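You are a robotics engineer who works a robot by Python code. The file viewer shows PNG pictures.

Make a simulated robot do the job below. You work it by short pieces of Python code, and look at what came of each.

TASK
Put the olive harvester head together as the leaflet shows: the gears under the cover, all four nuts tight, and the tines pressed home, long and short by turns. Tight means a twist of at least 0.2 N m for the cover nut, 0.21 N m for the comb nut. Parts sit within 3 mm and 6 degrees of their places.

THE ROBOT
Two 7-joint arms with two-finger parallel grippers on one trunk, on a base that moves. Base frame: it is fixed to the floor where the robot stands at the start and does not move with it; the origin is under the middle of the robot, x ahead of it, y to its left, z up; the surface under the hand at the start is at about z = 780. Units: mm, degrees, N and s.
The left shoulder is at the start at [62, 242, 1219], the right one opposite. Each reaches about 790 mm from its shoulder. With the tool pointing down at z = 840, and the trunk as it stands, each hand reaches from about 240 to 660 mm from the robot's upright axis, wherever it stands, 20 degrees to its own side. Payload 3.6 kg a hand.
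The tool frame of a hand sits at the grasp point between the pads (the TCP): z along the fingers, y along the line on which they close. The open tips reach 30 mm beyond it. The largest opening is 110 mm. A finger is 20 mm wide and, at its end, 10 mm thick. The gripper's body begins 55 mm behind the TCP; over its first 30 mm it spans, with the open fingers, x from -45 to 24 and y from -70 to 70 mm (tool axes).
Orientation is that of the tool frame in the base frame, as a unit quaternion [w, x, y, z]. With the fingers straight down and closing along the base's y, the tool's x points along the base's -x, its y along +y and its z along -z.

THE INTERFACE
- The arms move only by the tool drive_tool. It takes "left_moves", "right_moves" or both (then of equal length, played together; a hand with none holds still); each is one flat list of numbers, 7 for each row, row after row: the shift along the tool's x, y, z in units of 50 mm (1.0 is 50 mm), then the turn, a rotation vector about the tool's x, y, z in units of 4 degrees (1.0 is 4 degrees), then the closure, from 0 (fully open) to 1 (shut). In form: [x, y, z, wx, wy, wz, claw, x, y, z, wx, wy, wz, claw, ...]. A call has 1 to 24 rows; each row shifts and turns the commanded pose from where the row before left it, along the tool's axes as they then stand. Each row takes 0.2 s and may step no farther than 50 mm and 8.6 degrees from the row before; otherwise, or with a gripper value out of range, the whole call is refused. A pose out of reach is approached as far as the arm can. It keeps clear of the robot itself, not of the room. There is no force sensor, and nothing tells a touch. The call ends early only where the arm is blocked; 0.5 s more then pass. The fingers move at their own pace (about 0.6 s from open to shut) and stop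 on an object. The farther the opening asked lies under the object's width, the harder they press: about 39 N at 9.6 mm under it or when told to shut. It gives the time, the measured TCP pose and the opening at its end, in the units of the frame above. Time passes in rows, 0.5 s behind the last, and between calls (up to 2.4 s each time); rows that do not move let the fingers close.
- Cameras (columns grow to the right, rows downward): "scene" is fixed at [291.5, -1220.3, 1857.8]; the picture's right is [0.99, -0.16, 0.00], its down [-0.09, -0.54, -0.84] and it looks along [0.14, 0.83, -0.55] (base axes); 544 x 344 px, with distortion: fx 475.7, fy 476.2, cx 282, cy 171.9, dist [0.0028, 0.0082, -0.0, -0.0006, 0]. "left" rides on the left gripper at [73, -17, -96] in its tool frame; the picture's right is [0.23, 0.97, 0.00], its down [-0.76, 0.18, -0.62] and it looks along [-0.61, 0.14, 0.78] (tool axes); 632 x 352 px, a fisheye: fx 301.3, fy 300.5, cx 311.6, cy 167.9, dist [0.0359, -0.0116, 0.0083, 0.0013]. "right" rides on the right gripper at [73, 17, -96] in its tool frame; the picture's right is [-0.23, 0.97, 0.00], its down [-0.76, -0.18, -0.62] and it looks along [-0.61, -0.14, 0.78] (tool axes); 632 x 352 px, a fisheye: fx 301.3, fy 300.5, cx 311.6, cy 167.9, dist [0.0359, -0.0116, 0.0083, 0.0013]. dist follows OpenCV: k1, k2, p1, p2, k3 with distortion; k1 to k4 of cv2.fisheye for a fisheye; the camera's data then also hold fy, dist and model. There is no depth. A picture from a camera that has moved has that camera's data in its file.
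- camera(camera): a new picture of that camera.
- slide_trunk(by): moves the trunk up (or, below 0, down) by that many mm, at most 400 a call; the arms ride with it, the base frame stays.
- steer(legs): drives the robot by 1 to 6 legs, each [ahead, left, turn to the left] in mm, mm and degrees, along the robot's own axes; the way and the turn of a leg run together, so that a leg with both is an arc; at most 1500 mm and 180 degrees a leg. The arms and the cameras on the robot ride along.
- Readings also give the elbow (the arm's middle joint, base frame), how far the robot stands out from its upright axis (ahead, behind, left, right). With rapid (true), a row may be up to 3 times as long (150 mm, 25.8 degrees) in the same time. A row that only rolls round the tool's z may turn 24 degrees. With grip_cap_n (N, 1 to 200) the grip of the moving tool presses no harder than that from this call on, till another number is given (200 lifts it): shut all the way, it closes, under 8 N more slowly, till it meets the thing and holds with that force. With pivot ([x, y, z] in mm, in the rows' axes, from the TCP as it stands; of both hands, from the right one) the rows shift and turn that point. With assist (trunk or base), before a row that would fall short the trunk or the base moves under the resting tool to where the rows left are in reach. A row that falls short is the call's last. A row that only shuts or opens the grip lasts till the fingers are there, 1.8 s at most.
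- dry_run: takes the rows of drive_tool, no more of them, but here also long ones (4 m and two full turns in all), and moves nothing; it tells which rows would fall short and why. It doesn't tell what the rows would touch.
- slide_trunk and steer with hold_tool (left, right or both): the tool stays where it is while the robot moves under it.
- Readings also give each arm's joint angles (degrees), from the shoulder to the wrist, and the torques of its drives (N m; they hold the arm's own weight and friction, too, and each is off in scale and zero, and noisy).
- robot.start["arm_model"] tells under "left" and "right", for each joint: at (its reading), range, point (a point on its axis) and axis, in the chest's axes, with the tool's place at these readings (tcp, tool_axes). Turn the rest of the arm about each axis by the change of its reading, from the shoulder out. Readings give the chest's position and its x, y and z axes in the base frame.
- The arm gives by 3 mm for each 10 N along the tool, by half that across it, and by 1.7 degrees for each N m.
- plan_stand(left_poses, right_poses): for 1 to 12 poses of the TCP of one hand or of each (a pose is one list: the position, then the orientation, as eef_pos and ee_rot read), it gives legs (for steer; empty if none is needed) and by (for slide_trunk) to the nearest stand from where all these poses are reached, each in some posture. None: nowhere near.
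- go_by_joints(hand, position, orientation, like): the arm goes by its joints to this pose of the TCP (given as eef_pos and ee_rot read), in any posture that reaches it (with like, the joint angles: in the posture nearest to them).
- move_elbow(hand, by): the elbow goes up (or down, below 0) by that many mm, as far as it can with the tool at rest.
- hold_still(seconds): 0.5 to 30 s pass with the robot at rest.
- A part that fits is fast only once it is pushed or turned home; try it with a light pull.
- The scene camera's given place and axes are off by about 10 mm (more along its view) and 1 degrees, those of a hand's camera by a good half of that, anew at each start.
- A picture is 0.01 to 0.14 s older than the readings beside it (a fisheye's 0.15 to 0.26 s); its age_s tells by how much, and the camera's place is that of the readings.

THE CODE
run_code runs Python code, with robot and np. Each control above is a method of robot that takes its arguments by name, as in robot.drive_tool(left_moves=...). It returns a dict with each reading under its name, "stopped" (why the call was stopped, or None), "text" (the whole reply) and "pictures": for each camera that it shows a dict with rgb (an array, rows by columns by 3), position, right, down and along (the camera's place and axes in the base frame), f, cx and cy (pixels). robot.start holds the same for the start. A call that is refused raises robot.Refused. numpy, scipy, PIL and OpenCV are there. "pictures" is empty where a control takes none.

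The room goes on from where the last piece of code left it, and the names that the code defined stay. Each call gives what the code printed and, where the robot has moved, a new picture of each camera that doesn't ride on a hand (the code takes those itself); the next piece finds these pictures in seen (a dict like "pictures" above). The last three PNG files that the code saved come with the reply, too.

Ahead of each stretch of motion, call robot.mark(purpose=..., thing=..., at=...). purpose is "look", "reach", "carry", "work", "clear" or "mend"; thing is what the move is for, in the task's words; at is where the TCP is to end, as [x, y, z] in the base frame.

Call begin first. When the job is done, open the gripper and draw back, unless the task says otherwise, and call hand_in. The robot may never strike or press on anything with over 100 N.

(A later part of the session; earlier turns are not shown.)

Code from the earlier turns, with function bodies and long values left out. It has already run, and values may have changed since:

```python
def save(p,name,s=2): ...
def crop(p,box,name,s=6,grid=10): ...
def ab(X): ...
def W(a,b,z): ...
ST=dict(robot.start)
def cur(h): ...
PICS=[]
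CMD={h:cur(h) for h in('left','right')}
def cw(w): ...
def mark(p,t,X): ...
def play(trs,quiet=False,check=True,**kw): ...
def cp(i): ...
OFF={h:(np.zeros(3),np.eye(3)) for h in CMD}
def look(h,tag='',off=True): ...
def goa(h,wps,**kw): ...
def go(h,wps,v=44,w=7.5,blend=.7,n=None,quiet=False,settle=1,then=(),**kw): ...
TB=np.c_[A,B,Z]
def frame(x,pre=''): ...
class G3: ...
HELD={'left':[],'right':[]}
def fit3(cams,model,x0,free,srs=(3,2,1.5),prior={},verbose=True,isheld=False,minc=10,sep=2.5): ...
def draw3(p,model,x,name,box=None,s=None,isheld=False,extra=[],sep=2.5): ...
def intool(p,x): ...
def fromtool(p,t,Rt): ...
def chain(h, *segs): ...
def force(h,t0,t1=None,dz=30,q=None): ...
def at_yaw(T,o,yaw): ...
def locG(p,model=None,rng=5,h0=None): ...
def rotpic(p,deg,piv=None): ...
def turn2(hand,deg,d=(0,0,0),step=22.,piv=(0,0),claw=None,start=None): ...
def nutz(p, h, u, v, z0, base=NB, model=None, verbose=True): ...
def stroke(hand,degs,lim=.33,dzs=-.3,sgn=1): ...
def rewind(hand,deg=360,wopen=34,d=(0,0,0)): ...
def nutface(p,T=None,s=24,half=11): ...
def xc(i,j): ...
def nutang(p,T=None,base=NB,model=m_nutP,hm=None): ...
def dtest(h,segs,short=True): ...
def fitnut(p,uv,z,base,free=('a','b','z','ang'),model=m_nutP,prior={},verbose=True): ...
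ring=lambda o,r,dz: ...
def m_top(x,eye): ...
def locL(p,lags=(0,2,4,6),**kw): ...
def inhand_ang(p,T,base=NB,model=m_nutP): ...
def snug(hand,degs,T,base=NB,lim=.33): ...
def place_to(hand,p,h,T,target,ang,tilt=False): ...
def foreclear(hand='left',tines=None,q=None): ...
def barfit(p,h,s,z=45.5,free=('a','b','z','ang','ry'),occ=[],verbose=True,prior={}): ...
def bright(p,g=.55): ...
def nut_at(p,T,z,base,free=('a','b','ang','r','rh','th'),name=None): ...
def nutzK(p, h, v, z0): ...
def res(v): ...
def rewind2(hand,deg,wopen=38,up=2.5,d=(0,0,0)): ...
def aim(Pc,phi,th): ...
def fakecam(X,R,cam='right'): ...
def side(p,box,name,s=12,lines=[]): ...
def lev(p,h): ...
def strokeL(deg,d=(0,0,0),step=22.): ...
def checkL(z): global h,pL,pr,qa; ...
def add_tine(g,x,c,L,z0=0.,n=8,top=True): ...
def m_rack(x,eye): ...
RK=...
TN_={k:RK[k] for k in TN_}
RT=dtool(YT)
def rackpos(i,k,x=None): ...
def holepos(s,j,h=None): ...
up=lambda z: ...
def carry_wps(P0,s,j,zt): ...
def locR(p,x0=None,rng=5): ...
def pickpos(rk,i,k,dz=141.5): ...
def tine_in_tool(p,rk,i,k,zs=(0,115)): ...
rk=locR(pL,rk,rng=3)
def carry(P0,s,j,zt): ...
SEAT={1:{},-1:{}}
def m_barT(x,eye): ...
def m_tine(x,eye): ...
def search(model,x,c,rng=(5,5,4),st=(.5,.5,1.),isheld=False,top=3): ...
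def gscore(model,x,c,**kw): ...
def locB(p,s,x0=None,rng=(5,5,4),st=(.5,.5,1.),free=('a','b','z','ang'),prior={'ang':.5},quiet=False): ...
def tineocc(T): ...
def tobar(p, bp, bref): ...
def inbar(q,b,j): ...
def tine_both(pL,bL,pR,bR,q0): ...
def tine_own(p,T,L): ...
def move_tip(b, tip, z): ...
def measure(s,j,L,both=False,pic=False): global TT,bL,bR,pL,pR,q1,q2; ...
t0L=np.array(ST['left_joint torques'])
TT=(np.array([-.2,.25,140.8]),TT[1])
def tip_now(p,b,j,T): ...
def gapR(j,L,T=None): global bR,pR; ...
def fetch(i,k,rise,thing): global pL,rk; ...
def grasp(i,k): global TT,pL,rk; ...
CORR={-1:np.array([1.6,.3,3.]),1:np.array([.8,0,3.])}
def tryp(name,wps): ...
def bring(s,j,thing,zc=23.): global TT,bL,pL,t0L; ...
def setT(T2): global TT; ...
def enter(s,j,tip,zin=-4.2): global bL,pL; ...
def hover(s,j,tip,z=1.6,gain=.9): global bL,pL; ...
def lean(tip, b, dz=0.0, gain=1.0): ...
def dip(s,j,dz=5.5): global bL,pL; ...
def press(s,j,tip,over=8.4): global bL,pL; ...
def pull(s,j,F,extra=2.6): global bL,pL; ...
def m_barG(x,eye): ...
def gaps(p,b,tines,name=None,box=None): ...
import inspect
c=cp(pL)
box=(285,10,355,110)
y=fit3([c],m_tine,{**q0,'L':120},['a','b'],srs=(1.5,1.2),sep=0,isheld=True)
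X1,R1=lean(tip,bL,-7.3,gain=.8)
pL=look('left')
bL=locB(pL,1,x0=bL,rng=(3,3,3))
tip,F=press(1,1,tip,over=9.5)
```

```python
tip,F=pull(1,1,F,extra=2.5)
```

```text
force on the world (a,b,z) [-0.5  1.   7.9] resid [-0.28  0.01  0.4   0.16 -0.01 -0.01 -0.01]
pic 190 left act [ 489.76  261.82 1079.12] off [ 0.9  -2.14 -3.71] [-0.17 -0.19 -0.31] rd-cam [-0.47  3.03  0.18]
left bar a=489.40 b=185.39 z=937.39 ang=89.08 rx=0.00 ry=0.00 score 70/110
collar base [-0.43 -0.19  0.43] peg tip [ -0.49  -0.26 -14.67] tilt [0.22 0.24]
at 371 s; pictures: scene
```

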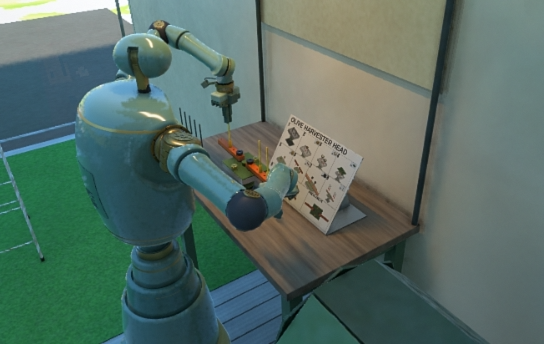

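```python
SEAT[1][1]=TN_['Ls']
fetch(0,4,56,'short tine')
save(pL,'a.png',2)
```

```text
least finger clearance 11
left t 374.4 ab [379.88 624.5  944.5 ] yaw -70.3 err [-1.78  2.   -3.1 ] [ 0.07 -0.25 -0.3 ] w 22.1 
   q [-19.7, 57.3, 36.4, 113.9, 114.7, -134.2, -17.1] tq [2.65, 10.92, 6.43, 2.38, -0.1, -0.18, -0.15] elb [ 100.49  615.   1065.5 ] chest z 1217.4
   roll room [[170.0, -200.0]]
pic 191 left act [379.6  624.49 944.14] off [-2.06  1.99 -3.46] [ 0.13 -0.1  -0.3 ] rd-cam [0.28 0.   0.36]
rack a=381.14 b=421.71 z=799.75 ang=-0.31 rx=0.03 ry=-0.08 inl 96 125
collar base in tool [ -3.71   1.17 144.28] rod at the pads [-3.55  1.28 29.28]
at 374 s; pictures: scene, a.png
```

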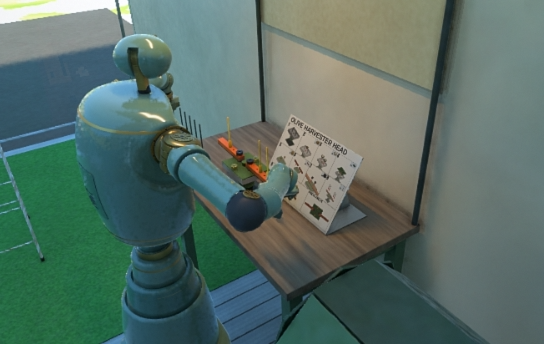

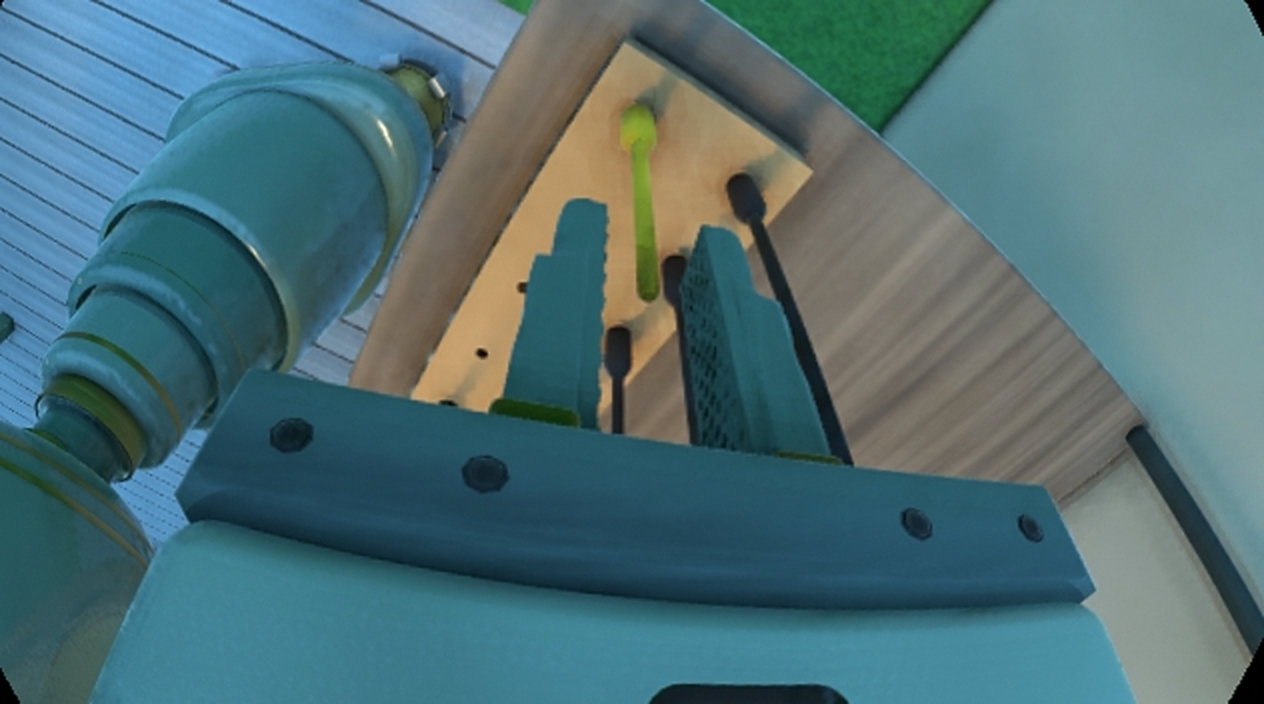

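```python
grasp(0,4)
def refit(L):
    c=cp(pL);q0={**TN_,**fromtool(c,*TT),'L':min(L,TT[0][2]-20)}
    y=fit3([c],m_tine,q0,['a','b'],srs=(1.5,1.2),sep=0,isheld=True,verbose=False);T2=intool(c,y);print('refit',T2[0],'TT',TT[0]);return T2
if np.abs(TT[0][:2]).max()<4:
    q,T2=bring(1,3,'short tine')
    setT(refit(120));tip=tip_now(pL,bL,3,TT)
    c=cp(pL);draw3(c,m_tine,{**TN_,**fromtool(c,*TT),'L':120},'a.png',box=box,s=9,isheld=True,sep=0)
    draw3(c,m_barT,bL,'b.png',s=5,sep=1.)
```

```text
left t 375.6 ab [383.85 619.72 943.1 ] yaw -69.8 err [ 0.13  0.2  -1.71] [ 0.29 -0.11 -0.08] w 3.8 
   q [-18.9, 58.0, 34.6, 114.0, 114.1, -133.2, -16.0] tq [3.41, 11.7, 5.61, 1.83, 0.05, -0.1, -0.14] elb [ 104.48  615.82 1066.5 ] chest z 1217.4
   roll room [[170.0, -200.0]]
pic 192 left act [384.5  620.6  942.74] off [ 0.78  1.08 -2.08] [ 0.34 -0.06 -0.09] rd-cam [-0.65 -0.88  0.36]
rack a=382.56 b=423.06 z=800.57 ang=-0.30 rx=-0.05 ry=0.06 inl 72 92
collar base in tool [  2.09  -0.08 142.34] rod at the pads [ 2.57  0.13 27.34]
Traceback (most recent call last):
  File "code221", line 6, in <module>
    q,T2=bring(1,3,'short tine')
         ~~~~~^^^^^^^^^^^^^^^^^^
  File "code202", line 20, in bring
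    else: raise RuntimeError(str(msg))
          ^^^^^^^^^^^^^^^^^^^^^^^^^^^^
RuntimeError: [(150, 448, -9, 31, np.False_), (185, 448, -8, 31, np.False_), (216, 448, 17, 31, 'at [ 393.  587. 1161.] yaw -70: row 7, 8 (row 7: joint 1, 5 at its end (1 is at the shoulder); short by 6.0 mm and 0.0 degrees; another posture of the arm'), (225, 448, 24, 31, 'at [ 388.  604. 1165.] yaw -70: row 7, 8 (row 7: joint 1, 5 at its end (1 is at the shoulder); short by 9.0 mm and 0.0 degrees; another posture of the arm'), (216, 440, 17, 31, 'at [ 392.  586. 1161.] yaw -70: row 7, 9 (row 7: joint 1, 5 at its end (1 is at the shoulder); short by 8.0 mm and 0.0 degrees; another posture of the arm'), (216, 452, 17, 31, 'at [ 393.  587. 1161.] yaw -70: row 7 (row 7: joint 1, 5 at its end (1 is at the shoulder); short by 6.0 mm and 0.0 degrees; another posture of the arm re')]
at 376 s; pictures: scene
```

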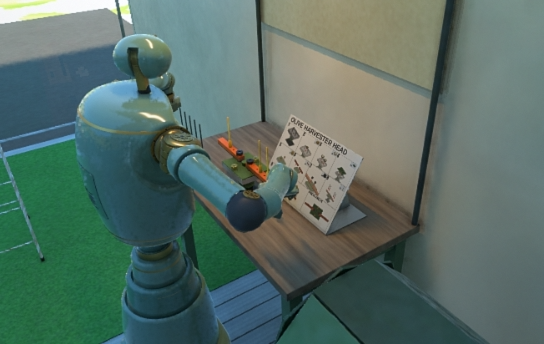

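```python
def tops_():
    return [(ab(rackpos(a,b))[:2],RK['z']+(RK['Ls'] if a==0 and b>0 else RK['Ll'])) for a,b in RK['have']]+[(ab(holepos(s_,j_))[:2],937+L) for s_ in SEAT for j_,L in SEAT[s_].items()]
def pathcheck(wps,kw=dict(v=46,blend=.55)):
    p0=ab(CMD['left'][0]);Rl=(TB.T@RT)[:2,:2];hang=TT[0][2]+19
    tr=chain('left',('m',wps,kw),('s',2));T=np.array([p0]+[ab(t[0]) for t in tr]);D=np.concatenate([np.linspace(T[n],T[n+1],10) for n in range(len(T)-1)]);w1=w2=w3=99
    for c,zt_ in tops_():
        d=np.linalg.norm(c-D[:,:2],axis=1);w1=min(w1,np.maximum(d-(9.7 if zt_<1000 else 13.6),D[:,2]-hang-zt_).min())
        l=(c-D[:,:2])@Rl;w2=min(w2,np.maximum(np.maximum(np.abs(l[:,0])-10,np.abs(l[:,1])-18)-2.8,D[:,2]-35-zt_).min())
        w3=min(w3,np.maximum(d-100,D[:,2]+53-zt_).min())
    return tr,(round(w1),round(w2),round(w3),dtest('left',[('m',wps,kw),('s',2)]),len(tr))
OFF['left']=(np.zeros(3),np.eye(3))
P0=CMD['left'][0];Hh=holepos(1,3)+W(*CORR[1]);Xe=Hh+up(23)-RT@TT[0];print(ab(P0),ab(Xe))
cands={'A':[(P0+up(24),RT,None,16),(W(398,590,1040),RT),(W(409,480,1092),RT),(W(411,400,1112),RT),(Xe+W(-10,8,10),RT),(Xe,RT,None,20)],
'B':[(P0+up(24),RT,None,16),(W(390,590,1060),RT),(W(405,490,1160),RT),(W(445,400,1165),RT),(Xe+W(-8,8,10),RT),(Xe,RT,None,20)]}
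for k,w in cands.items(): print(k,pathcheck(w)[1])
```

```text
[383.72 619.52 944.81] [ 490.66  313.55 1104.64]
A (15, 14, 9, 'ok', 14)
B (9, 23, 9, 'ok', 15)
at 376 s; pictures: scene
```

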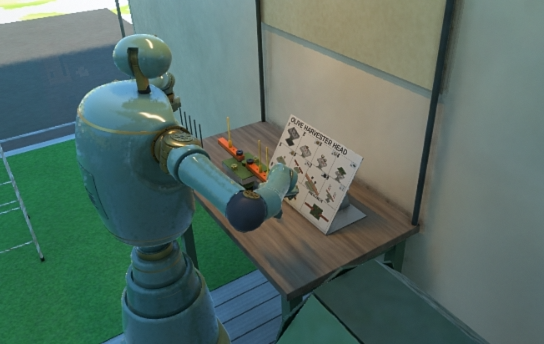

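```python
def carry(s,j,thing,wps,L):
    global pL,bL,t0L
    tr,res=pathcheck(wps);print(res);assert min(res[:2])>7 and res[3]=='ok'
    mark('carry',thing,holepos(s,j)-RT@TT[0]);play({'left':tr});t0L=np.array(ST['left_joint torques'])
    pL=look('left');bL=locB(pL,s);setT(refit(L));return tip_now(pL,bL,j,TT)
tip=carry(1,3,'short tine',cands['A'],120)
c=cp(pL);draw3(c,m_tine,{**TN_,**fromtool(c,*TT),'L':120},'a.png',box=box,s=9,isheld=True,sep=0)
draw3(c,m_barT,bL,'b.png',s=5,sep=1.)
```

```text
(15, 14, 9, 'ok', 14)
left t 378.5 ab [ 491.75  313.17 1102.6 ] yaw -70.3 err [ 1.09 -0.38 -2.04] [ 0.17  0.16 -0.3 ] w 4.0 
   q [-41.9, 134.2, 55.0, 118.5, 139.7, -89.4, 17.6] tq [11.67, 2.12, 6.11, -2.37, -0.08, -0.11, -0.2] elb [ 335.36  547.31 1352.8 ] chest z 1216.9
   roll room [[200.0, -170.0]]
pic 193 left act [ 490.34  314.79 1103.37] off [-0.32  1.24 -1.27] [ 0.05  0.12 -0.32] rd-cam [ 1.41 -1.62 -0.77]
left bar a=487.69 b=188.16 z=939.56 ang=89.07 rx=0.00 ry=0.00 score 87/177
refit [  2.17   0.22 141.93] TT [  2.09  -0.08 141.94]
collar base [ 0.8   0.38 21.88] peg tip [0.81 0.41 6.78] tilt [-0.05 -0.12]
at 379 s; pictures: scene, a.png, b.png
```

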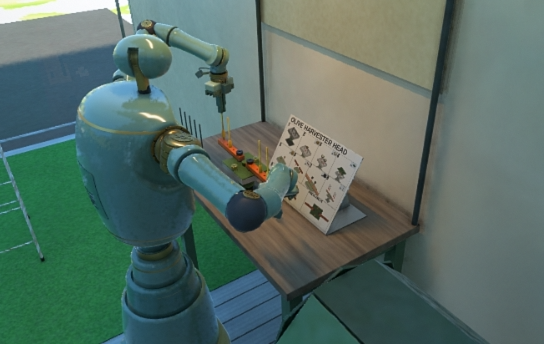

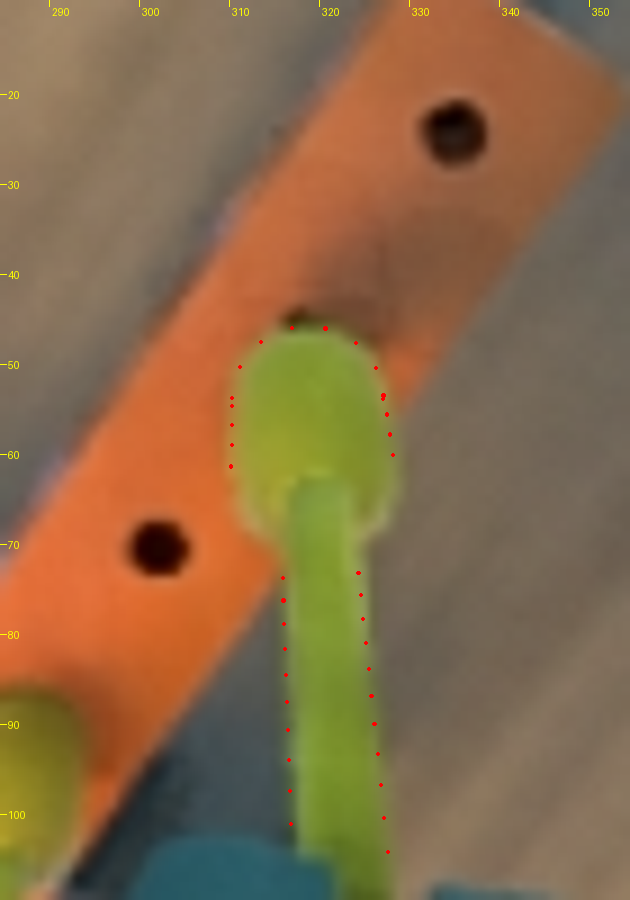

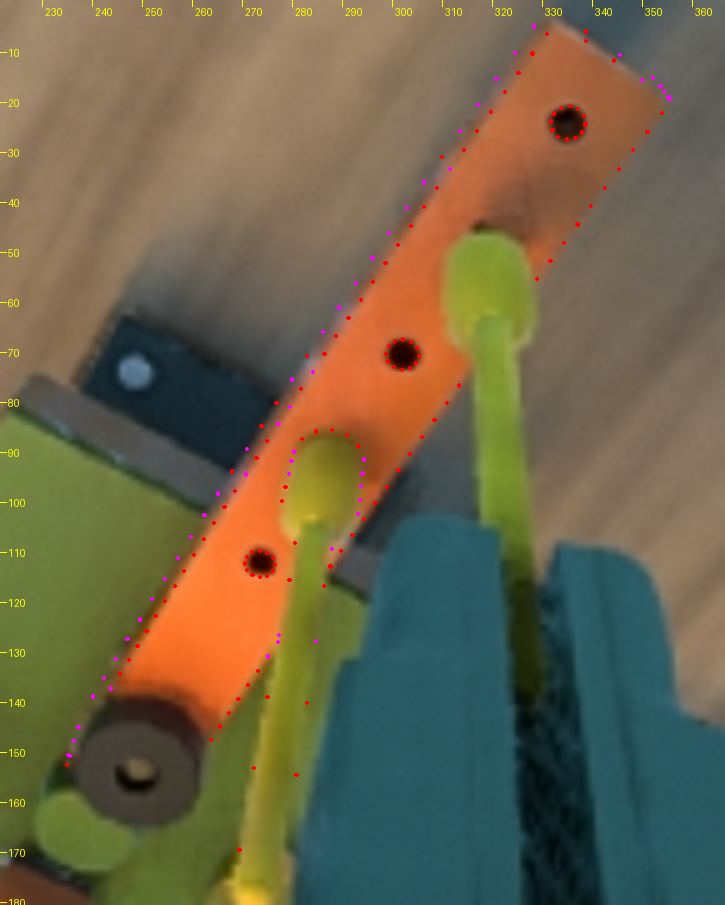

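```python
def down(s,j,tip,dz,gain=.85,n=3):
    global pL,bL
    X1,R1=lean(tip,bL,dz,gain=gain)
    go('left',[(X1,R1)],n=n,settle=1,quiet=True)
    F=force('left',t0L,dz=TT[0][2]+10);pL=look('left');bL=locB(pL,s,x0=bL,rng=(3,3,4));return tip_now(pL,bL,j,TT),F
tip,F=down(1,3,tip,-5.5)
```

```text
force on the world (a,b,z) [-0.1 -0.1 -1.7] resid [-0.37  0.64  0.18 -0.28  0.01 -0.01  0.03]
pic 194 left act [ 491.58  312.36 1098.6 ] off [ 0.74 -0.81 -0.54] [ 0.25  0.13 -0.28] rd-cam [ 0.1   0.18 -1.7 ]
left bar a=488.96 b=186.15 z=937.71 ang=89.11 rx=0.00 ry=0.00 score 95/177
collar base [ 0.59  0.21 18.94] peg tip [0.62 0.23 3.84] tilt [-0.13 -0.08]
at 379 s; pictures: scene
```

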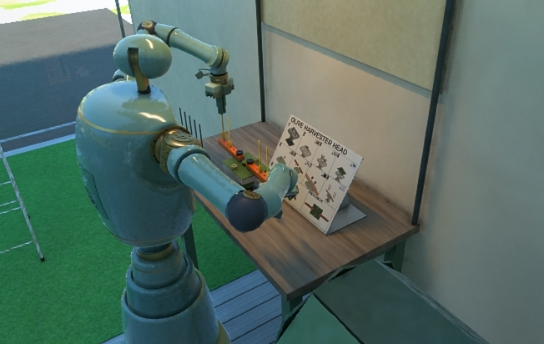

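```python
mark('work','short tine',holepos(1,3)-RT@TT[0])
tip,F=down(1,3,tip,-7.4,gain=1.)
if tip[2]<-2 and abs(F[2])<4.5:
    tip,F=press(1,3,tip,over=9.2)
crop(pL,box,'a.png',s=9,grid=0)
```

```text
force on the world (a,b,z) [ 0.9 -0.5 -2.5] resid [-0.24 -0.2   0.22 -0.01 -0.   -0.    0.04]
pic 195 left act [ 491.73  311.19 1090.19] off [ 0.76 -1.64 -1.55] [ 0.24  0.07 -0.29] rd-cam [-0.2   1.75  0.81]
left bar a=488.53 b=185.59 z=936.41 ang=89.03 rx=0.00 ry=0.00 score 98/176
collar base [-0.28 -0.46 11.83] peg tip [-0.28 -0.47 -3.27] tilt [-0.02  0.03]
force on the world (a,b,z) [  0.2  -1.  -20.4] resid [ 0.16  0.86 -0.22 -0.16  0.01 -0.    0.05]
pic 196 left act [ 491.49  312.05 1079.06] off [ 0.52 -0.78  8.35] [ 0.43 -0.45 -0.34] rd-cam [-1.02  0.49 -0.16]
left bar a=489.08 b=187.30 z=937.95 ang=88.89 rx=0.00 ry=0.00 score 97/176
collar base [-0.65 -0.63 -0.82] peg tip [ -0.59  -0.78 -15.92] tilt [-0.22  0.54]
at 382 s; pictures: scene, a.png
```

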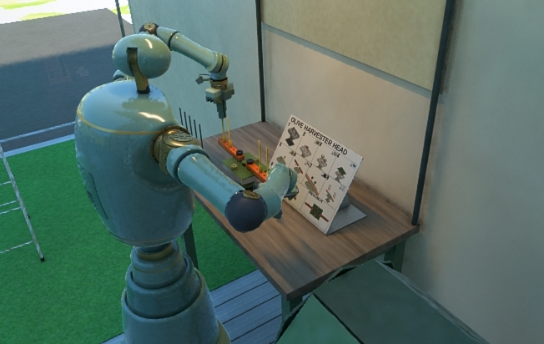

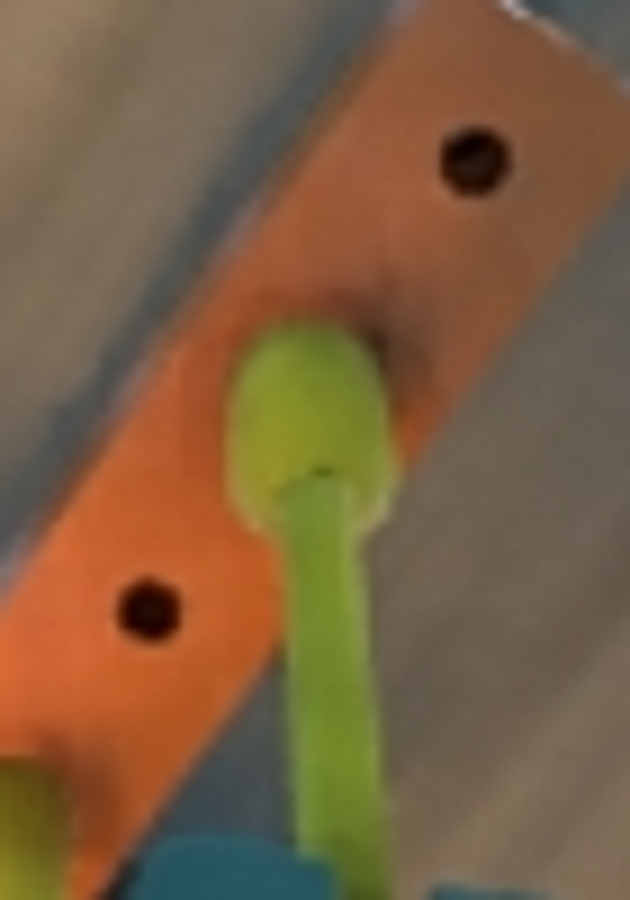

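```python
tip,F=pull(1,3,F,extra=2.6)
```

```text
force on the world (a,b,z) [-0.3  1.   3.9] resid [-0.64  0.08  0.53 -0.13  0.   -0.01 -0.01]
pic 197 left act [ 490.93  313.67 1079.03] off [-0.04  0.84 -3.48] [-0.27 -0.04 -0.26] rd-cam [-0.69 -0.91  0.17]
left bar a=488.15 b=187.23 z=937.85 ang=89.01 rx=0.00 ry=0.00 score 94/176
collar base [-0.71 -0.26 -0.77] peg tip [ -0.84  -0.3  -15.87] tilt [0.48 0.14]
at 383 s; pictures: scene
```

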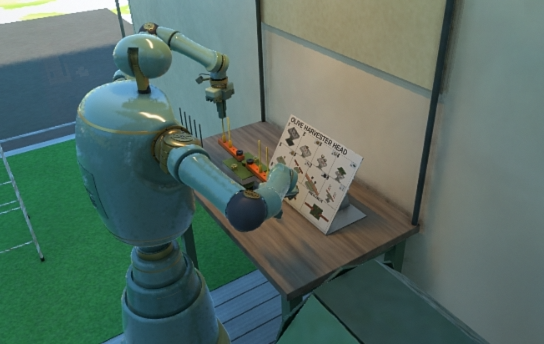

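```python
SEAT[1][3]=TN_['Ls'];HL=166.
def fingercheck(tr,skip=None,own=None):
    T=np.array([ab(CMD['left'][0])]+[ab(t[0]) for t in tr]);D=np.concatenate([np.linspace(T[n],T[n+1],10) for n in range(len(T)-1)]);Rl=(TB.T@RT)[:2,:2];w=w3=99
    for c,zt_ in tops_():
        D_=D
        for o in (skip,own):
            if o is not None and np.linalg.norm(c-o)<6: D_=D[np.linalg.norm(D[:,:2]-o,axis=1)>6]
        l=(c-D_[:,:2])@Rl;w=min(w,np.maximum(np.maximum(np.abs(l[:,0])-10,np.abs(l[:,1])-26)-2.8,D_[:,2]-35-zt_).min())
        w3=min(w3,np.maximum(np.linalg.norm(c-D[:,:2],axis=1)-100,D[:,2]+53-zt_).min())
    return round(w),round(w3)
def fetchL(i,k,rise,mid,run=True):
    global pL,rk
    X,R=CMD['left'];P=pickpos(RK,i,k,HL+7)+W(-.5,0,0);OFF['left']=(np.zeros(3),np.eye(3))
    wps=[(X+up(rise),RT,cw(22))]+[(W(*m),RT) for m in mid]+[(P+up(96),RT),(P,RT,None,36)]
    segs=[('g',cw(22)),('m',wps,dict(v=46,blend=.6)),('s',1)];tr=chain('left',*segs)
    w=fingercheck(tr,ab(P)[:2],ab(X)[:2]);ok=dtest('left',segs);print('clearance fingers, palm',w,ok,len(tr))
    if not run:return
    assert w[0]>5 and ok=='ok'
    mark('reach','long tine',pickpos(RK,i,k,HL));play({'left':tr});HELD['left']=[]
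    pL=look('left');rk=locR(pL);tine_in_tool(pL,rk,i,k,(0,HL-10))
def graspL(i,k):
    global pL,rk,TT
    goa('left',[(pickpos(rk,i,k,HL),RT,cw(14))],n=2,settle=0,then=(1.0,))
    pL=look('left');rk=locR(pL,rk,rng=3);tb=tine_in_tool(pL,rk,i,k,(0,HL-10));TT=(tb[0]-[0,0,.4],TT[1]);RK['have']=[t for t in RK['have'] if t!=(i,k)];HELD['left']=tineocc(TT)
fetchL(1,0,46,[(470,365,1128)],run=False)
print(ab(cur('right')[0]),ab(cur('right')[1][:,2]),ab(cur('right')[1][:,0]),ab(holepos(-1,4)))
```

```text
clearance fingers, palm (4, 18) ok 11
[ 420.2  -162.37  974.  ] [ 0.23  0.6  -0.76] [-0.26 -0.72 -0.65] [484.53 -46.47 936.7 ]
at 383 s; pictures: scene
```

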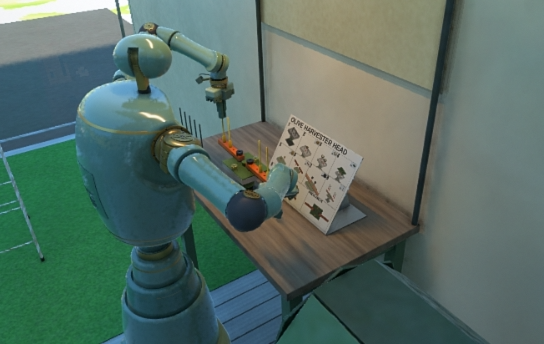

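```python
fetchL(1,0,54,[(468,368,1130)])
save(pL,'a.png',2)
```

```text
clearance fingers, palm (9, 18) ok 11
left t 385.3 ab [436.1  425.46 968.6 ] yaw -70.4 err [-0.25  3.18 -4.5 ] [ 0.24 -0.09 -0.4 ] w 21.9 
   q [-50.9, 109.0, 41.2, 129.7, 110.0, -83.0, 9.3] tq [8.59, 3.89, 5.73, 0.1, -0.07, -0.16, -0.19] elb [ 258.31  629.02 1262.2 ] chest z 1218.5
   roll room [[180.0, -170.0]]
pic 198 left act [436.2  425.01 971.15] off [-0.16  2.73 -1.95] [ 0.24 -0.03 -0.28] rd-cam [-0.09  0.45 -2.55]
rack a=382.63 b=422.98 z=801.40 ang=-0.18 rx=-0.03 ry=-0.06 inl 89 120
collar base in tool [ -3.21   0.29 169.69] rod at the pads [-2.48  0.46 13.69]
at 385 s; pictures: scene, a.png
```

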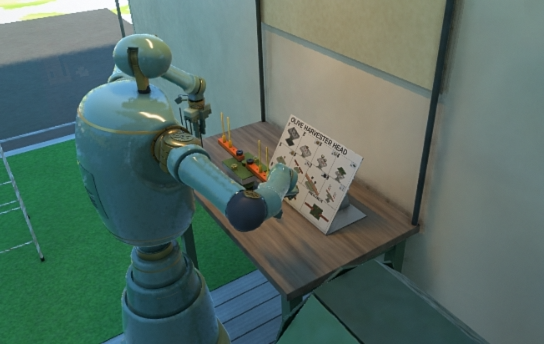

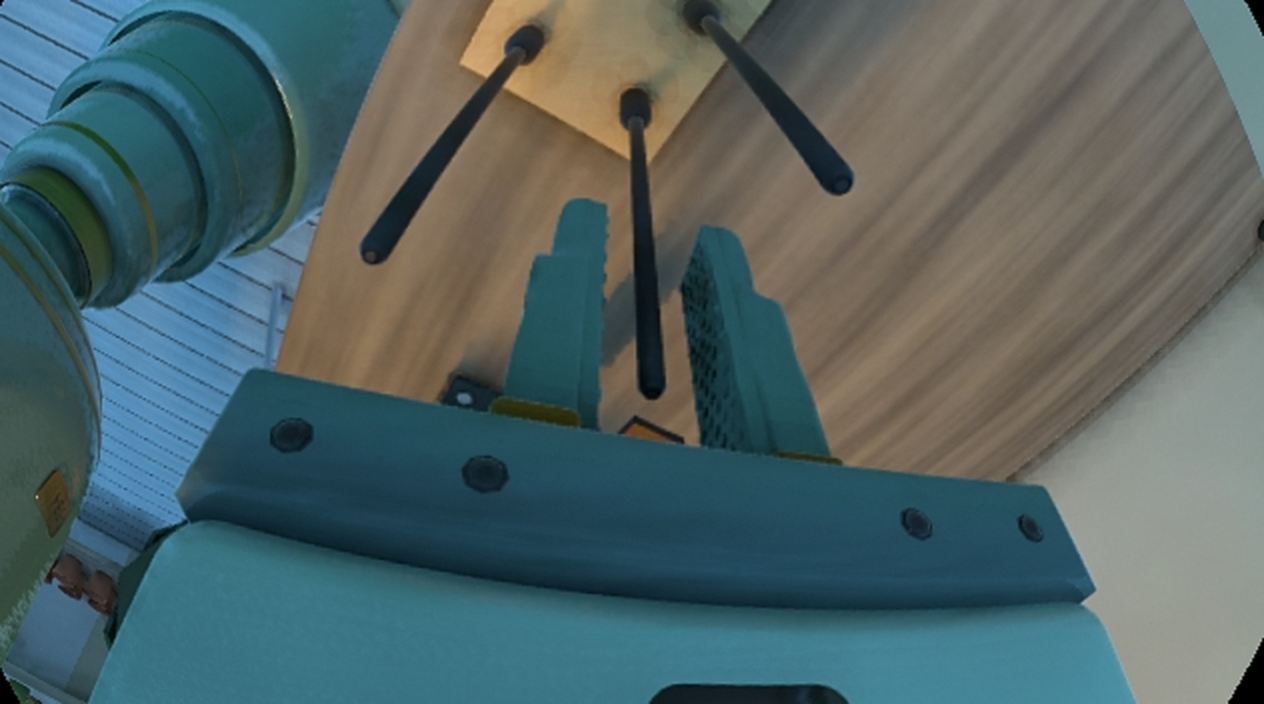

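```python
graspL(1,0)
def pathL(s,j,mid,side=True,zc=23.):
    P0=CMD['left'][0];Hh=holepos(s,j)+W(*CORR[s]);hb=ab(Hh);Xe=Hh+up(zc)-RT@TT[0];xe=ab(Xe);OFF['left']=(np.zeros(3),np.eye(3))
    return [(P0+up(24),RT,None,16)]+[(W(*m),RT) for m in mid]+[(W(452,xe[1]+12,xe[2]+15),RT),(W(xe[0]-14,xe[1]+1,xe[2]+7),RT,None,30),(Xe,RT,None,20)]
w=pathL(-1,4,[(437,415,1060),(442,370,1145),(447,250,1160),(447,100,1160)])
tr,res=pathcheck(w);print(res)
for t in tr:print(ab(t[0]).round(),end='')
```

```text
left t 386.5 ab [437.97 419.44 967.5 ] yaw -69.8 err [ 0.73 -0.45 -1.9 ] [-0.17 -0.25 -0.06] w 4.1 
   q [-50.2, 110.6, 39.6, 129.4, 109.4, -80.2, 9.3] tq [7.38, 4.71, 5.8, -0.54, 0.08, -0.08, -0.19] elb [ 264.71  627.64 1264.6 ] chest z 1220.1
   roll room [[180.0, -170.0]]
pic 199 left act [437.47 419.26 968.05] off [ 0.23 -0.63 -1.35] [-0.08 -0.02 -0.11] rd-cam [ 0.5   0.18 -0.55]
rack a=381.76 b=421.68 z=800.74 ang=-0.38 rx=0.03 ry=0.28 inl 76 104
collar base in tool [  3.06   0.38 167.57] rod at the pads [ 1.9   0.75 11.57]
(12, 27, 14, 'at [ 447.  179. 1160.] yaw -70: row 10, 11, 12, 13, 14, 15, 16, 17 (row 10: joint 2 at its end (1 is at the shoulder); short by 25.0 mm and 0.0 degrees; a', 19)
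[437. 420. 978.][ 437.  419. 1000.][ 437.  416. 1038.][ 438.  404. 1079.][ 440.  383. 1117.][ 443.  353. 1143.][ 444.  311. 1152.][ 446.  267. 1157.][ 447.  223. 1160.][ 447.  179. 1160.][ 447.  134. 1160.][ 448.   90. 1158.][ 449.   46. 1154.][ 451.    2. 1149.][ 459.  -33. 1143.][ 477.  -47. 1135.][ 487.  -49. 1130.][ 487.  -49. 1130.][ 487.  -49. 1130.]
at 387 s; pictures: scene
```

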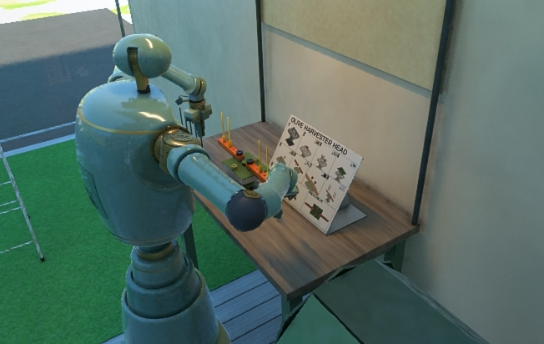

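```python
m=robot.start['arm_model']['left'];print([ (j['range']) for j in (m['joints'] if 'joints' in m else [])] or m)
for nm,mid in {'low':[(437,410,1060),(442,350,1130),(447,250,1140),(447,100,1140)],
 'in':[(437,410,1060),(425,350,1130),(410,250,1140),(415,100,1140)],
 'in2':[(430,400,1060),(400,330,1110),(390,220,1120),(400,80,1130)],
 'hi':[(437,420,1100),(440,385,1180),(447,250,1190),(447,100,1170)],
 'hi2':[(437,420,1170),(448,385,1195)],
 'out':[(450,410,1060),(520,380,1140),(535,250,1150),(535,100,1150),(470,60,1290)],
 }.items():
    print(nm,pathcheck(pathL(-1,4,mid))[1])
```

```text
{'at': [66.21, 85.2, -33.97, 114.16, 161.95, -151.84, 92.94], 'range': [[-66.0, 170.0], [-23.0, 147.0], [-147.0, 147.0], [2.0, 144.0], [-164.0, 164.0], [-164.0, 164.0], [-172.0, 172.0]], 'point': [[19.4, 173.4, 0.3], [19.4, 241.5, 0.3], [26.6, 334.7, -2.9], [68.0, 551.0, 5.4], [148.1, 535.4, 57.1], [292.8, 447.2, 155.3], [299.3, 447.2, 100.7]], 'axis': [[0.0, -1.0, -0.0002], [0.403, -0.0002, 0.9152], [-0.0766, -0.9965, 0.0335], [0.5311, -0.0693, -0.8445], [-0.7385, 0.4507, -0.5015], [-0.9181, 0.0436, 0.394], [-0.1188, -0.0016, 0.9929]], 'slides': [False, False, False, False, False, False, False], 'tcp': [315.3, 447.5, -33.4], 'tool_axes': [[-0.9929, 0.0, -0.1188], [-0.0002, 1.0, 0.0016], [0.1188, 0.0016, -0.9929]]}
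low (13, 25, 11, 'at [ 447.  169. 1140.] yaw -70: row 10, 11, 12, 13, 14, 15, 16 (row 10: joint 2 at its end (1 is at the shoulder); short by 33.0 mm and 0.0 degrees; anoth', 19)
in (13, 24, 12, 'at [ 413.  167. 1140.] yaw -70: row 10, 11, 12, 13, 14, 15, 16 (row 10: joint 2 at its end (1 is at the shoulder); short by 32.0 mm and 0.0 degrees; anoth', 19)
in2 (13, 20, 10, 'at [ 395.  155. 1125.] yaw -70: row 10, 11, 12, 13, 14, 15, 16 (row 10: joint 2 at its end (1 is at the shoulder); short by 44.0 mm and 0.0 degrees; anoth', 19)
hi (12, 28, 17, 'at [ 447.  178. 1180.] yaw -70: row 11, 12, 13, 14, 15, 16, 17, 18 (row 11: joint 2 at its end (1 is at the shoulder); short by 28.0 mm and 0.0 degrees; a', 20)
hi2 (13, 28, 17, 'at [ 450.  173. 1170.] yaw -70: row 12, 13, 14, 15, 16, 17, 18, 19 (row 12: joint 2 at its end (1 is at the shoulder); short by 32.0 mm and 0.0 degrees; a', 21)
out (7, 28, 10, 'at [ 535.  204. 1150.] yaw -70: row 10, 11, 12, 13, 14, 15, 16, 17, 18, 19, 20, 21, 22 (row 10: joint 2 at its end (1 is at the shoulder); short by 26.0 m', 24)
at 387 s; pictures: scene
```

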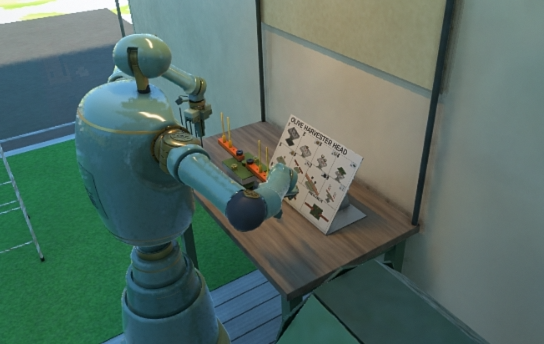

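```python
for j,mid in {0:[(437,415,1060),(442,370,1135)],2:[(437,415,1060),(442,375,1135)],4:[(437,418,1060),(442,395,1135)]}.items():
    w=pathL(1,j,mid);print(j,pathcheck(w)[1],dtest('left',[('m',w+[(w[-1][0]-up(34),RT)],dict(v=46,blend=.55))]))
```

```text
0 (14, 27, 14, 'ok', 13) ok
2 (9, 28, 14, 'ok', 12) ok
4 (9, 28, 15, 'ok', 11) ok
at 387 s; pictures: scene
```

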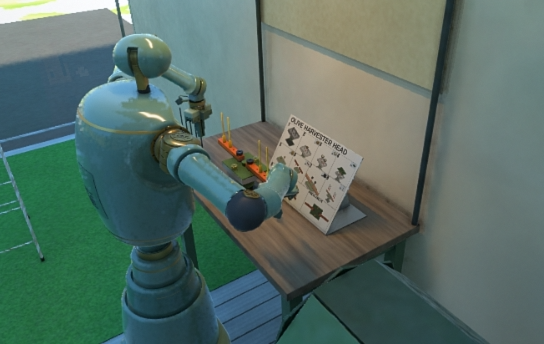

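```python
tip=carry(1,0,'long tine',pathL(1,0,[(437,415,1060),(442,370,1135)]),140)
box=(285,0,355,100)
def pics():
    c=cp(pL);draw3(c,m_tine,{**TN_,**fromtool(c,*TT),'L':140},'a.png',box=box,s=9,isheld=True,sep=0)
    draw3(c,m_barT,bL,'b.png',s=5,sep=1.)
pics()
```

```text
(14, 27, 14, 'ok', 13)
left t 389.2 ab [ 487.3  233.  1127.6] yaw -70.1 err [-2.52 -1.49 -2.27] [ 0.08 -0.08 -0.15] w 4.1 
   q [-45.4, 146.2, 64.7, 114.2, 144.6, -91.0, 27.5] tq [12.63, 0.14, 5.89, -2.66, -0.05, -0.1, -0.13] elb [ 369.99  494.05 1372.8 ] chest z 1220.4
   roll room [[210.0, -140.0]]
pic 200 left act [ 487.89  233.3  1129.82] off [-1.92 -1.19 -0.06] [-0.12 -0.12 -0.2 ] rd-cam [-0.59 -0.3  -2.22]
left bar a=488.59 b=187.44 z=939.79 ang=88.99 rx=0.00 ry=0.00 score 40/86
refit [  1.66   0.61 167.18] TT [  3.06   0.38 167.17]
   in-hand place differs by [-1.41  0.23  0.01]
collar base [-1.51  1.89 22.85] peg tip [-1.54  1.86  7.75] tilt [0.12 0.12]
at 389 s; pictures: scene, a.png, b.png
```

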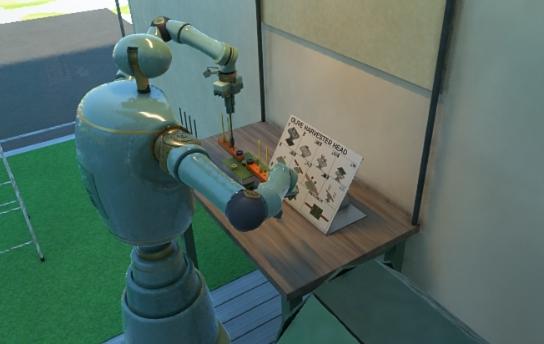

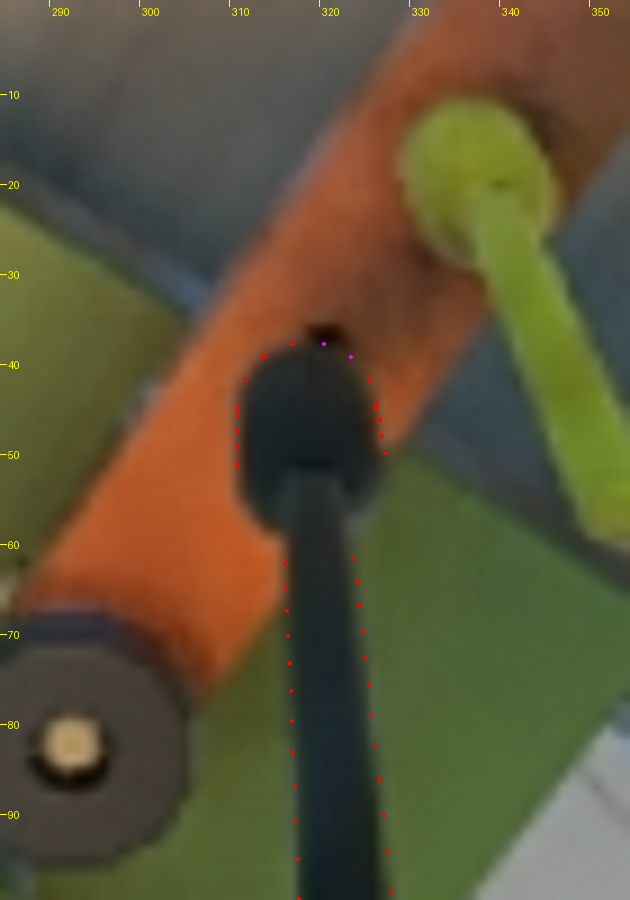

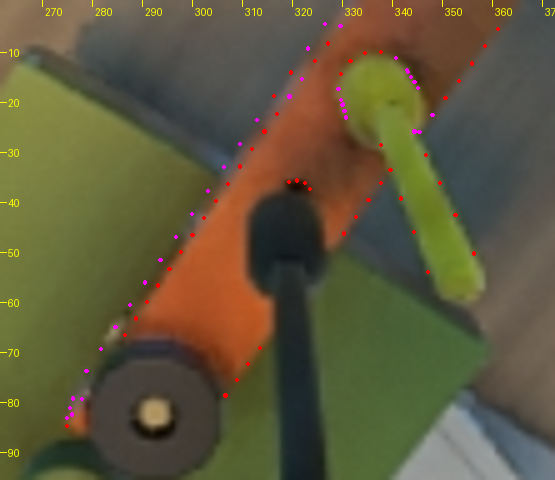

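```python
_mbarT=m_barT if '_mbarT' not in globals() else _mbarT
NT={'nx':0.,'ny':0.,'nz':15.5,'nr':13.8,'sz':8.,'sr':3.}
def m_barT(x,eye):
    y={**NT,**x};g=_mbarT(x,eye)
    g.O=[o for o in g.O if not(o[0]=='c' and abs(o[2]-13.8)<.01)]
    g.cyl((0,0),y['nr']-.3,0,y['nz']-.3,0)
    g.ring([y['nx'],y['ny'],y['nz']],y['nr'],36)
    return g
def m_nutonly(x,eye):
    g=G3(eye);g.ring([x['nx'],x['ny'],x['nz']],x['nr'],36);return g
svS=dict(SEAT[1]);res=[]
for pid in[186,187,188,189,190,193,194,195]:
    SEAT[1]={} if pid<192 else {1:TN_['Ls']}
    m_new=m_barT;m_barT=_mbarT
    b=locB(PICS[pid],1,quiet=True);m_barT=m_new
    y=fit3([cp(pid)],m_nutonly,{**b,**NT},['nx','ny','nr'],srs=(2.5,1.5),sep=0);res.append((b,y))
SEAT[1]=svS
draw3(cp(186),m_nutonly,res[0][1],'a.png',s=12,sep=0)
```

```text
nx=0.74(0.13) ny=-0.29(0.13) nr=13.52(0.10) n 34 mad 0.27
nx=0.68(0.11) ny=-0.24(0.11) nr=13.59(0.08) n 34 mad 0.12
nx=0.63(0.12) ny=-0.35(0.11) nr=13.64(0.08) n 33 mad 0.15
nx=0.28(0.14) ny=-0.33(0.12) nr=13.64(0.09) n 30 mad 0.19
nx=0.44(0.11) ny=-0.22(0.11) nr=13.53(0.08) n 29 mad 0.13
nx=1.26(0.12) ny=-0.24(0.13) nr=13.37(0.09) n 33 mad 0.15
nx=0.82(0.13) ny=-0.36(0.13) nr=13.52(0.09) n 33 mad 0.12
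nx=0.95(0.12) ny=-0.31(0.13) nr=13.52(0.09) n 32 mad 0.13
at 389 s; pictures: a.png
```

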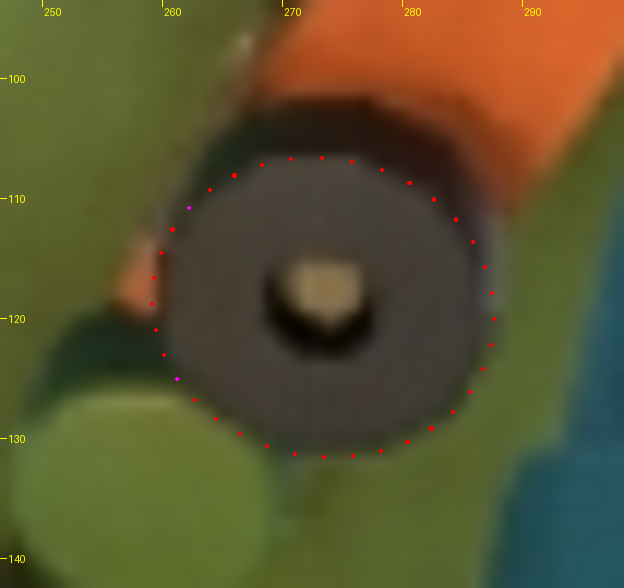

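```python
NT.update(nz=14.3,nx=0.,ny=-.2,nr=13.55)
bL=locB(pL,1,x0=bL,rng=(3,3,4))
for pid in(199,200):
    c=cp(pid);q0={**TN_,**fromtool(c,*TT),'L':140}
    y=fit3([c],m_tine,q0,['a','b','rc','rr'],srs=(1.5,1.2),sep=0,isheld=True);print(intool(c,y)[0])
# direct comparison of the tine's image in both pictures
A=PICS[199]['rgb'].astype(float);B=PICS[200]['rgb'].astype(float)
for nm,I in(('pick',A),('now',B)):
    print(nm,I[32:44,314:317,0].mean(1).round(),I[52:62,313:315,0].mean(1).round())
crop(PICS[199],(300,25,340,70),'a.png',s=16,grid=5);crop(PICS[200],(300,25,340,70),'b.png',s=16,grid=5)
draw3(cp(pL),m_barT,bL,'c.png',s=6,sep=1.);tip=tip_now(pL,bL,0,TT)
```

```text
left bar a=488.63 b=187.57 z=940.79 ang=89.19 rx=0.00 ry=0.00 score 60/122
a=436.78(0.14) b=421.15(0.17) rc=6.74(0.11) rr=2.68(0.05) n 39 mad 0.08
[  2.9    0.35 167.19]
a=487.39(0.14) b=235.92(0.18) rc=6.59(0.11) rr=2.65(0.05) n 40 mad 0.10
[  3.09   0.2  167.18]
pick [151. 148. 148. 139. 134. 131. 106.  67.  46.  42.  43.  42.] [ 44.  44.  48.  54.  65.  87. 120. 150. 168. 174.]
now [161. 159. 153. 151. 151. 144. 116.  78.  51.  42.  38.  35.] [ 27.  28.  31.  36.  48.  68. 111. 156. 186. 191.]
Traceback (most recent call last):
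  File "code236", line 11, in <module>
    draw3(cp(pL),m_barT,bL,'c.png',s=6,sep=1.);tip=tip_now(pL,bL,0,TT)
    ~~~~~^^^^^^^^^^^^^^^^^^^^^^^^^^^^^^^^^^^^^
  File "code31", line 91, in draw3
    ok,e,n,vis,uv=assoc(model,x,p,1.5,isheld=isheld,sep=sep)
                  ~~~~~^^^^^^^^^^^^^^^^^^^^^^^^^^^^^^^^^^^^^
  File "code31", line 62, in assoc
    Pw,Tw,idx,g,Pl,eye=evalm(model,x,p,pre);ok=~blocked(g.O,eye,Pl)
                       ~~~~~^^^^^^^^^^^^^^^
  File "code31", line 58, in evalm
    o,R=frame(x,pre);eye=R.T@(np.array(p['position'])-o);g=model(x,eye)
                         ~~~^^~~~~~~~~~~~~~~~~~~~~~~~~~~
ValueError: matmul: Input operand 1 has a mismatch in its core dimension 0, with gufunc signature (n?,k),(k,m?)->(n?,m?) (size 632 is different from 3)
at 389 s; pictures: a.png, b.png
```

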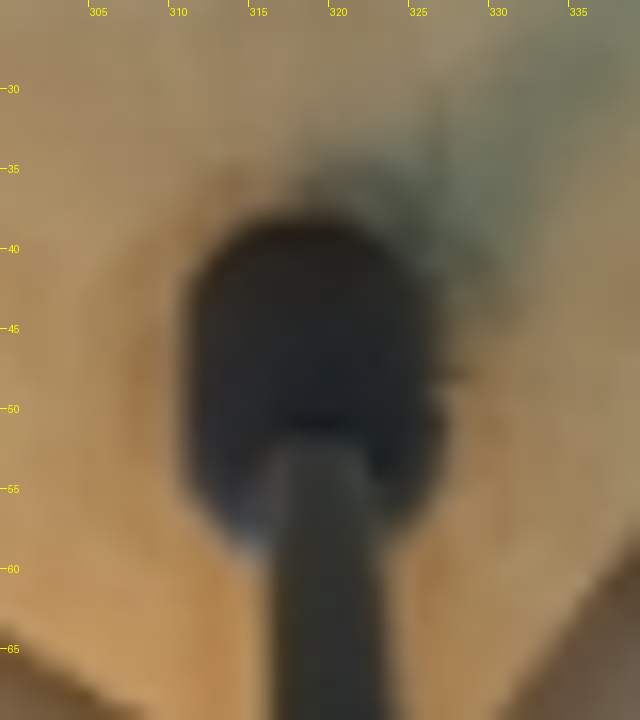

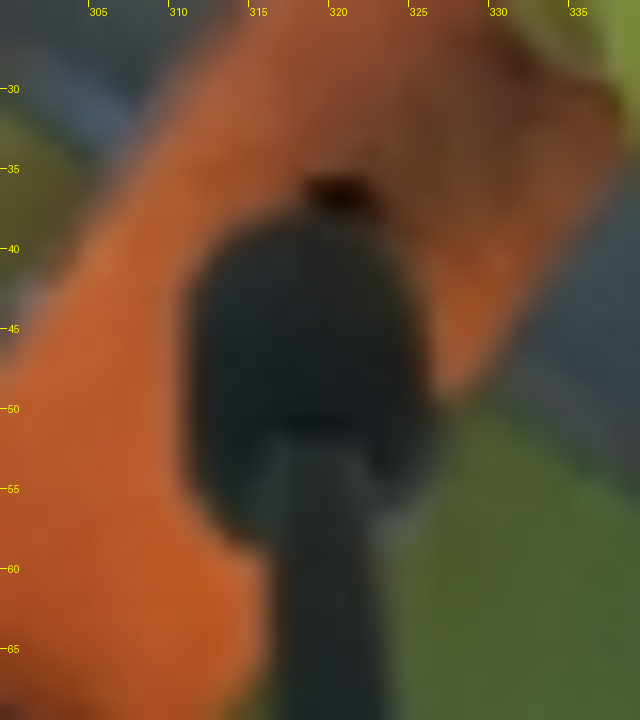

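```python
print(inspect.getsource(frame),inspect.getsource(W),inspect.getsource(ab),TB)
import types
def uses(nm):
    out=[]
    for k,f in list(globals().items()):
        if isinstance(f,types.FunctionType):
            def rec(co): return nm in co.co_names or any(rec(c_) for c_ in co.co_consts if isinstance(c_,types.CodeType))
            if rec(f.__code__): out.append(k)
    return out
for nm in['A','B','I','res','m','w','tr','c','y','b','q','q0','box','t','j','mid','nm','pid','n','k']: print(nm,uses(nm))
```

```text
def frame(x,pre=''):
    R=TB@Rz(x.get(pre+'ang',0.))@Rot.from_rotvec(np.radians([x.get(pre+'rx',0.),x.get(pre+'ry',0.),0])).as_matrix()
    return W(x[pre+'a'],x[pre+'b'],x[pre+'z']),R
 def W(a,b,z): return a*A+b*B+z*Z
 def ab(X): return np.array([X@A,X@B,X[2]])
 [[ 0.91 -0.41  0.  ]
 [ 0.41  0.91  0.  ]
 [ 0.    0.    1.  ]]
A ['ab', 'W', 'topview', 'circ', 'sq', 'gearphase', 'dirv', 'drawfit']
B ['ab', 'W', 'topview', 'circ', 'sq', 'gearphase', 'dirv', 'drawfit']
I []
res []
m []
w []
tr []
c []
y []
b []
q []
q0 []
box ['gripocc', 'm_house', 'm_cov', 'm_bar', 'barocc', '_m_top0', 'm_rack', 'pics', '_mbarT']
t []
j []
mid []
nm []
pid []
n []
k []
at 389 s; pictures: none, as the robot has not moved
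```

```python
A=TB[:,0].copy();B=TB[:,1].copy();print(ab(CMD['left'][0]),np.linalg.norm(A),A@B)
TT=(np.array([2.97,.3,167.2]),TT[1])
draw3(cp(pL),m_barT,bL,'c.png',s=7,sep=1.);tip=tip_now(pL,bL,0,TT)
y=fit3([cp(pL)],m_barT,bL,['a','b','z','ang'],srs=(1.5,),sep=1.2,prior={'ang':.2})
```

```text
[ 489.81  234.49 1129.87] 1.0 -2.1958958270311328e-17
collar base [-1.74  1.81 21.82] peg tip [-1.77  1.78  6.72] tilt [0.12 0.12]
a=488.63(0.15) b=187.58(0.16) z=940.82(0.63) ang=89.20(0.10) n 71 mad 0.15
at 389 s; pictures: c.png
```

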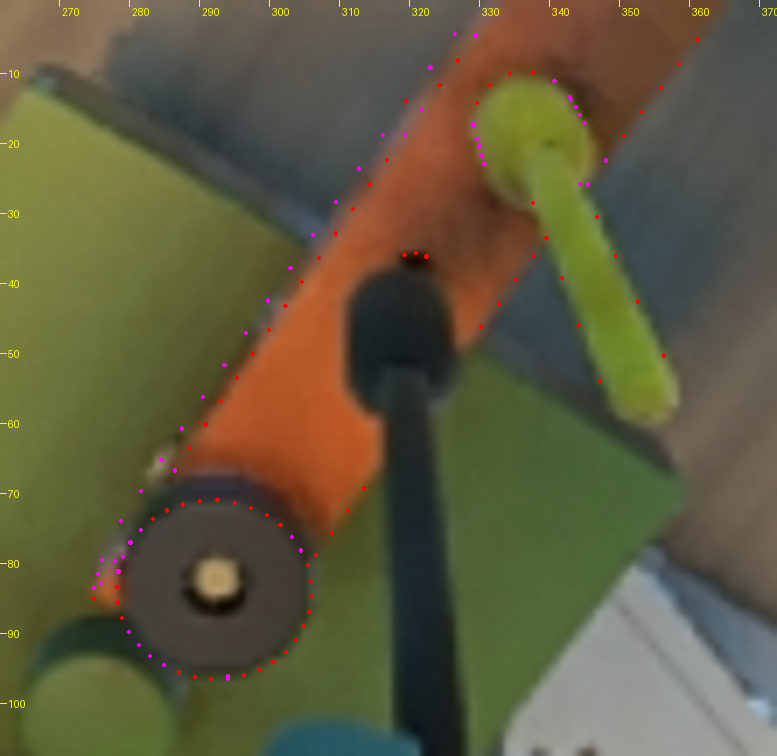

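```python
tip,F=down(1,0,tip,-5.,gain=.85)
draw3(cp(pL),m_barT,bL,'c.png',s=7,sep=1.);print(ab(cur('left')[0]))
```

```text
force on the world (a,b,z) [-0.   0.1  0.2] resid [-0.    0.83  0.07 -0.08  0.   -0.01 -0.  ]
pic 201 left act [ 489.72  234.25 1122.74] off [-0.88 -1.   -2.14] [ 0.21 -0.07 -0.26] rd-cam [ 0.18 -0.13  1.16]
left bar a=488.29 b=187.30 z=938.16 ang=89.12 rx=0.00 ry=0.00 score 58/120
collar base [ 1.14 -0.84 17.4 ] peg tip [ 1.26 -0.92  2.31] tilt [-0.44  0.3 ]
[ 489.9   234.12 1123.9 ]
at 390 s; pictures: scene, c.png
```

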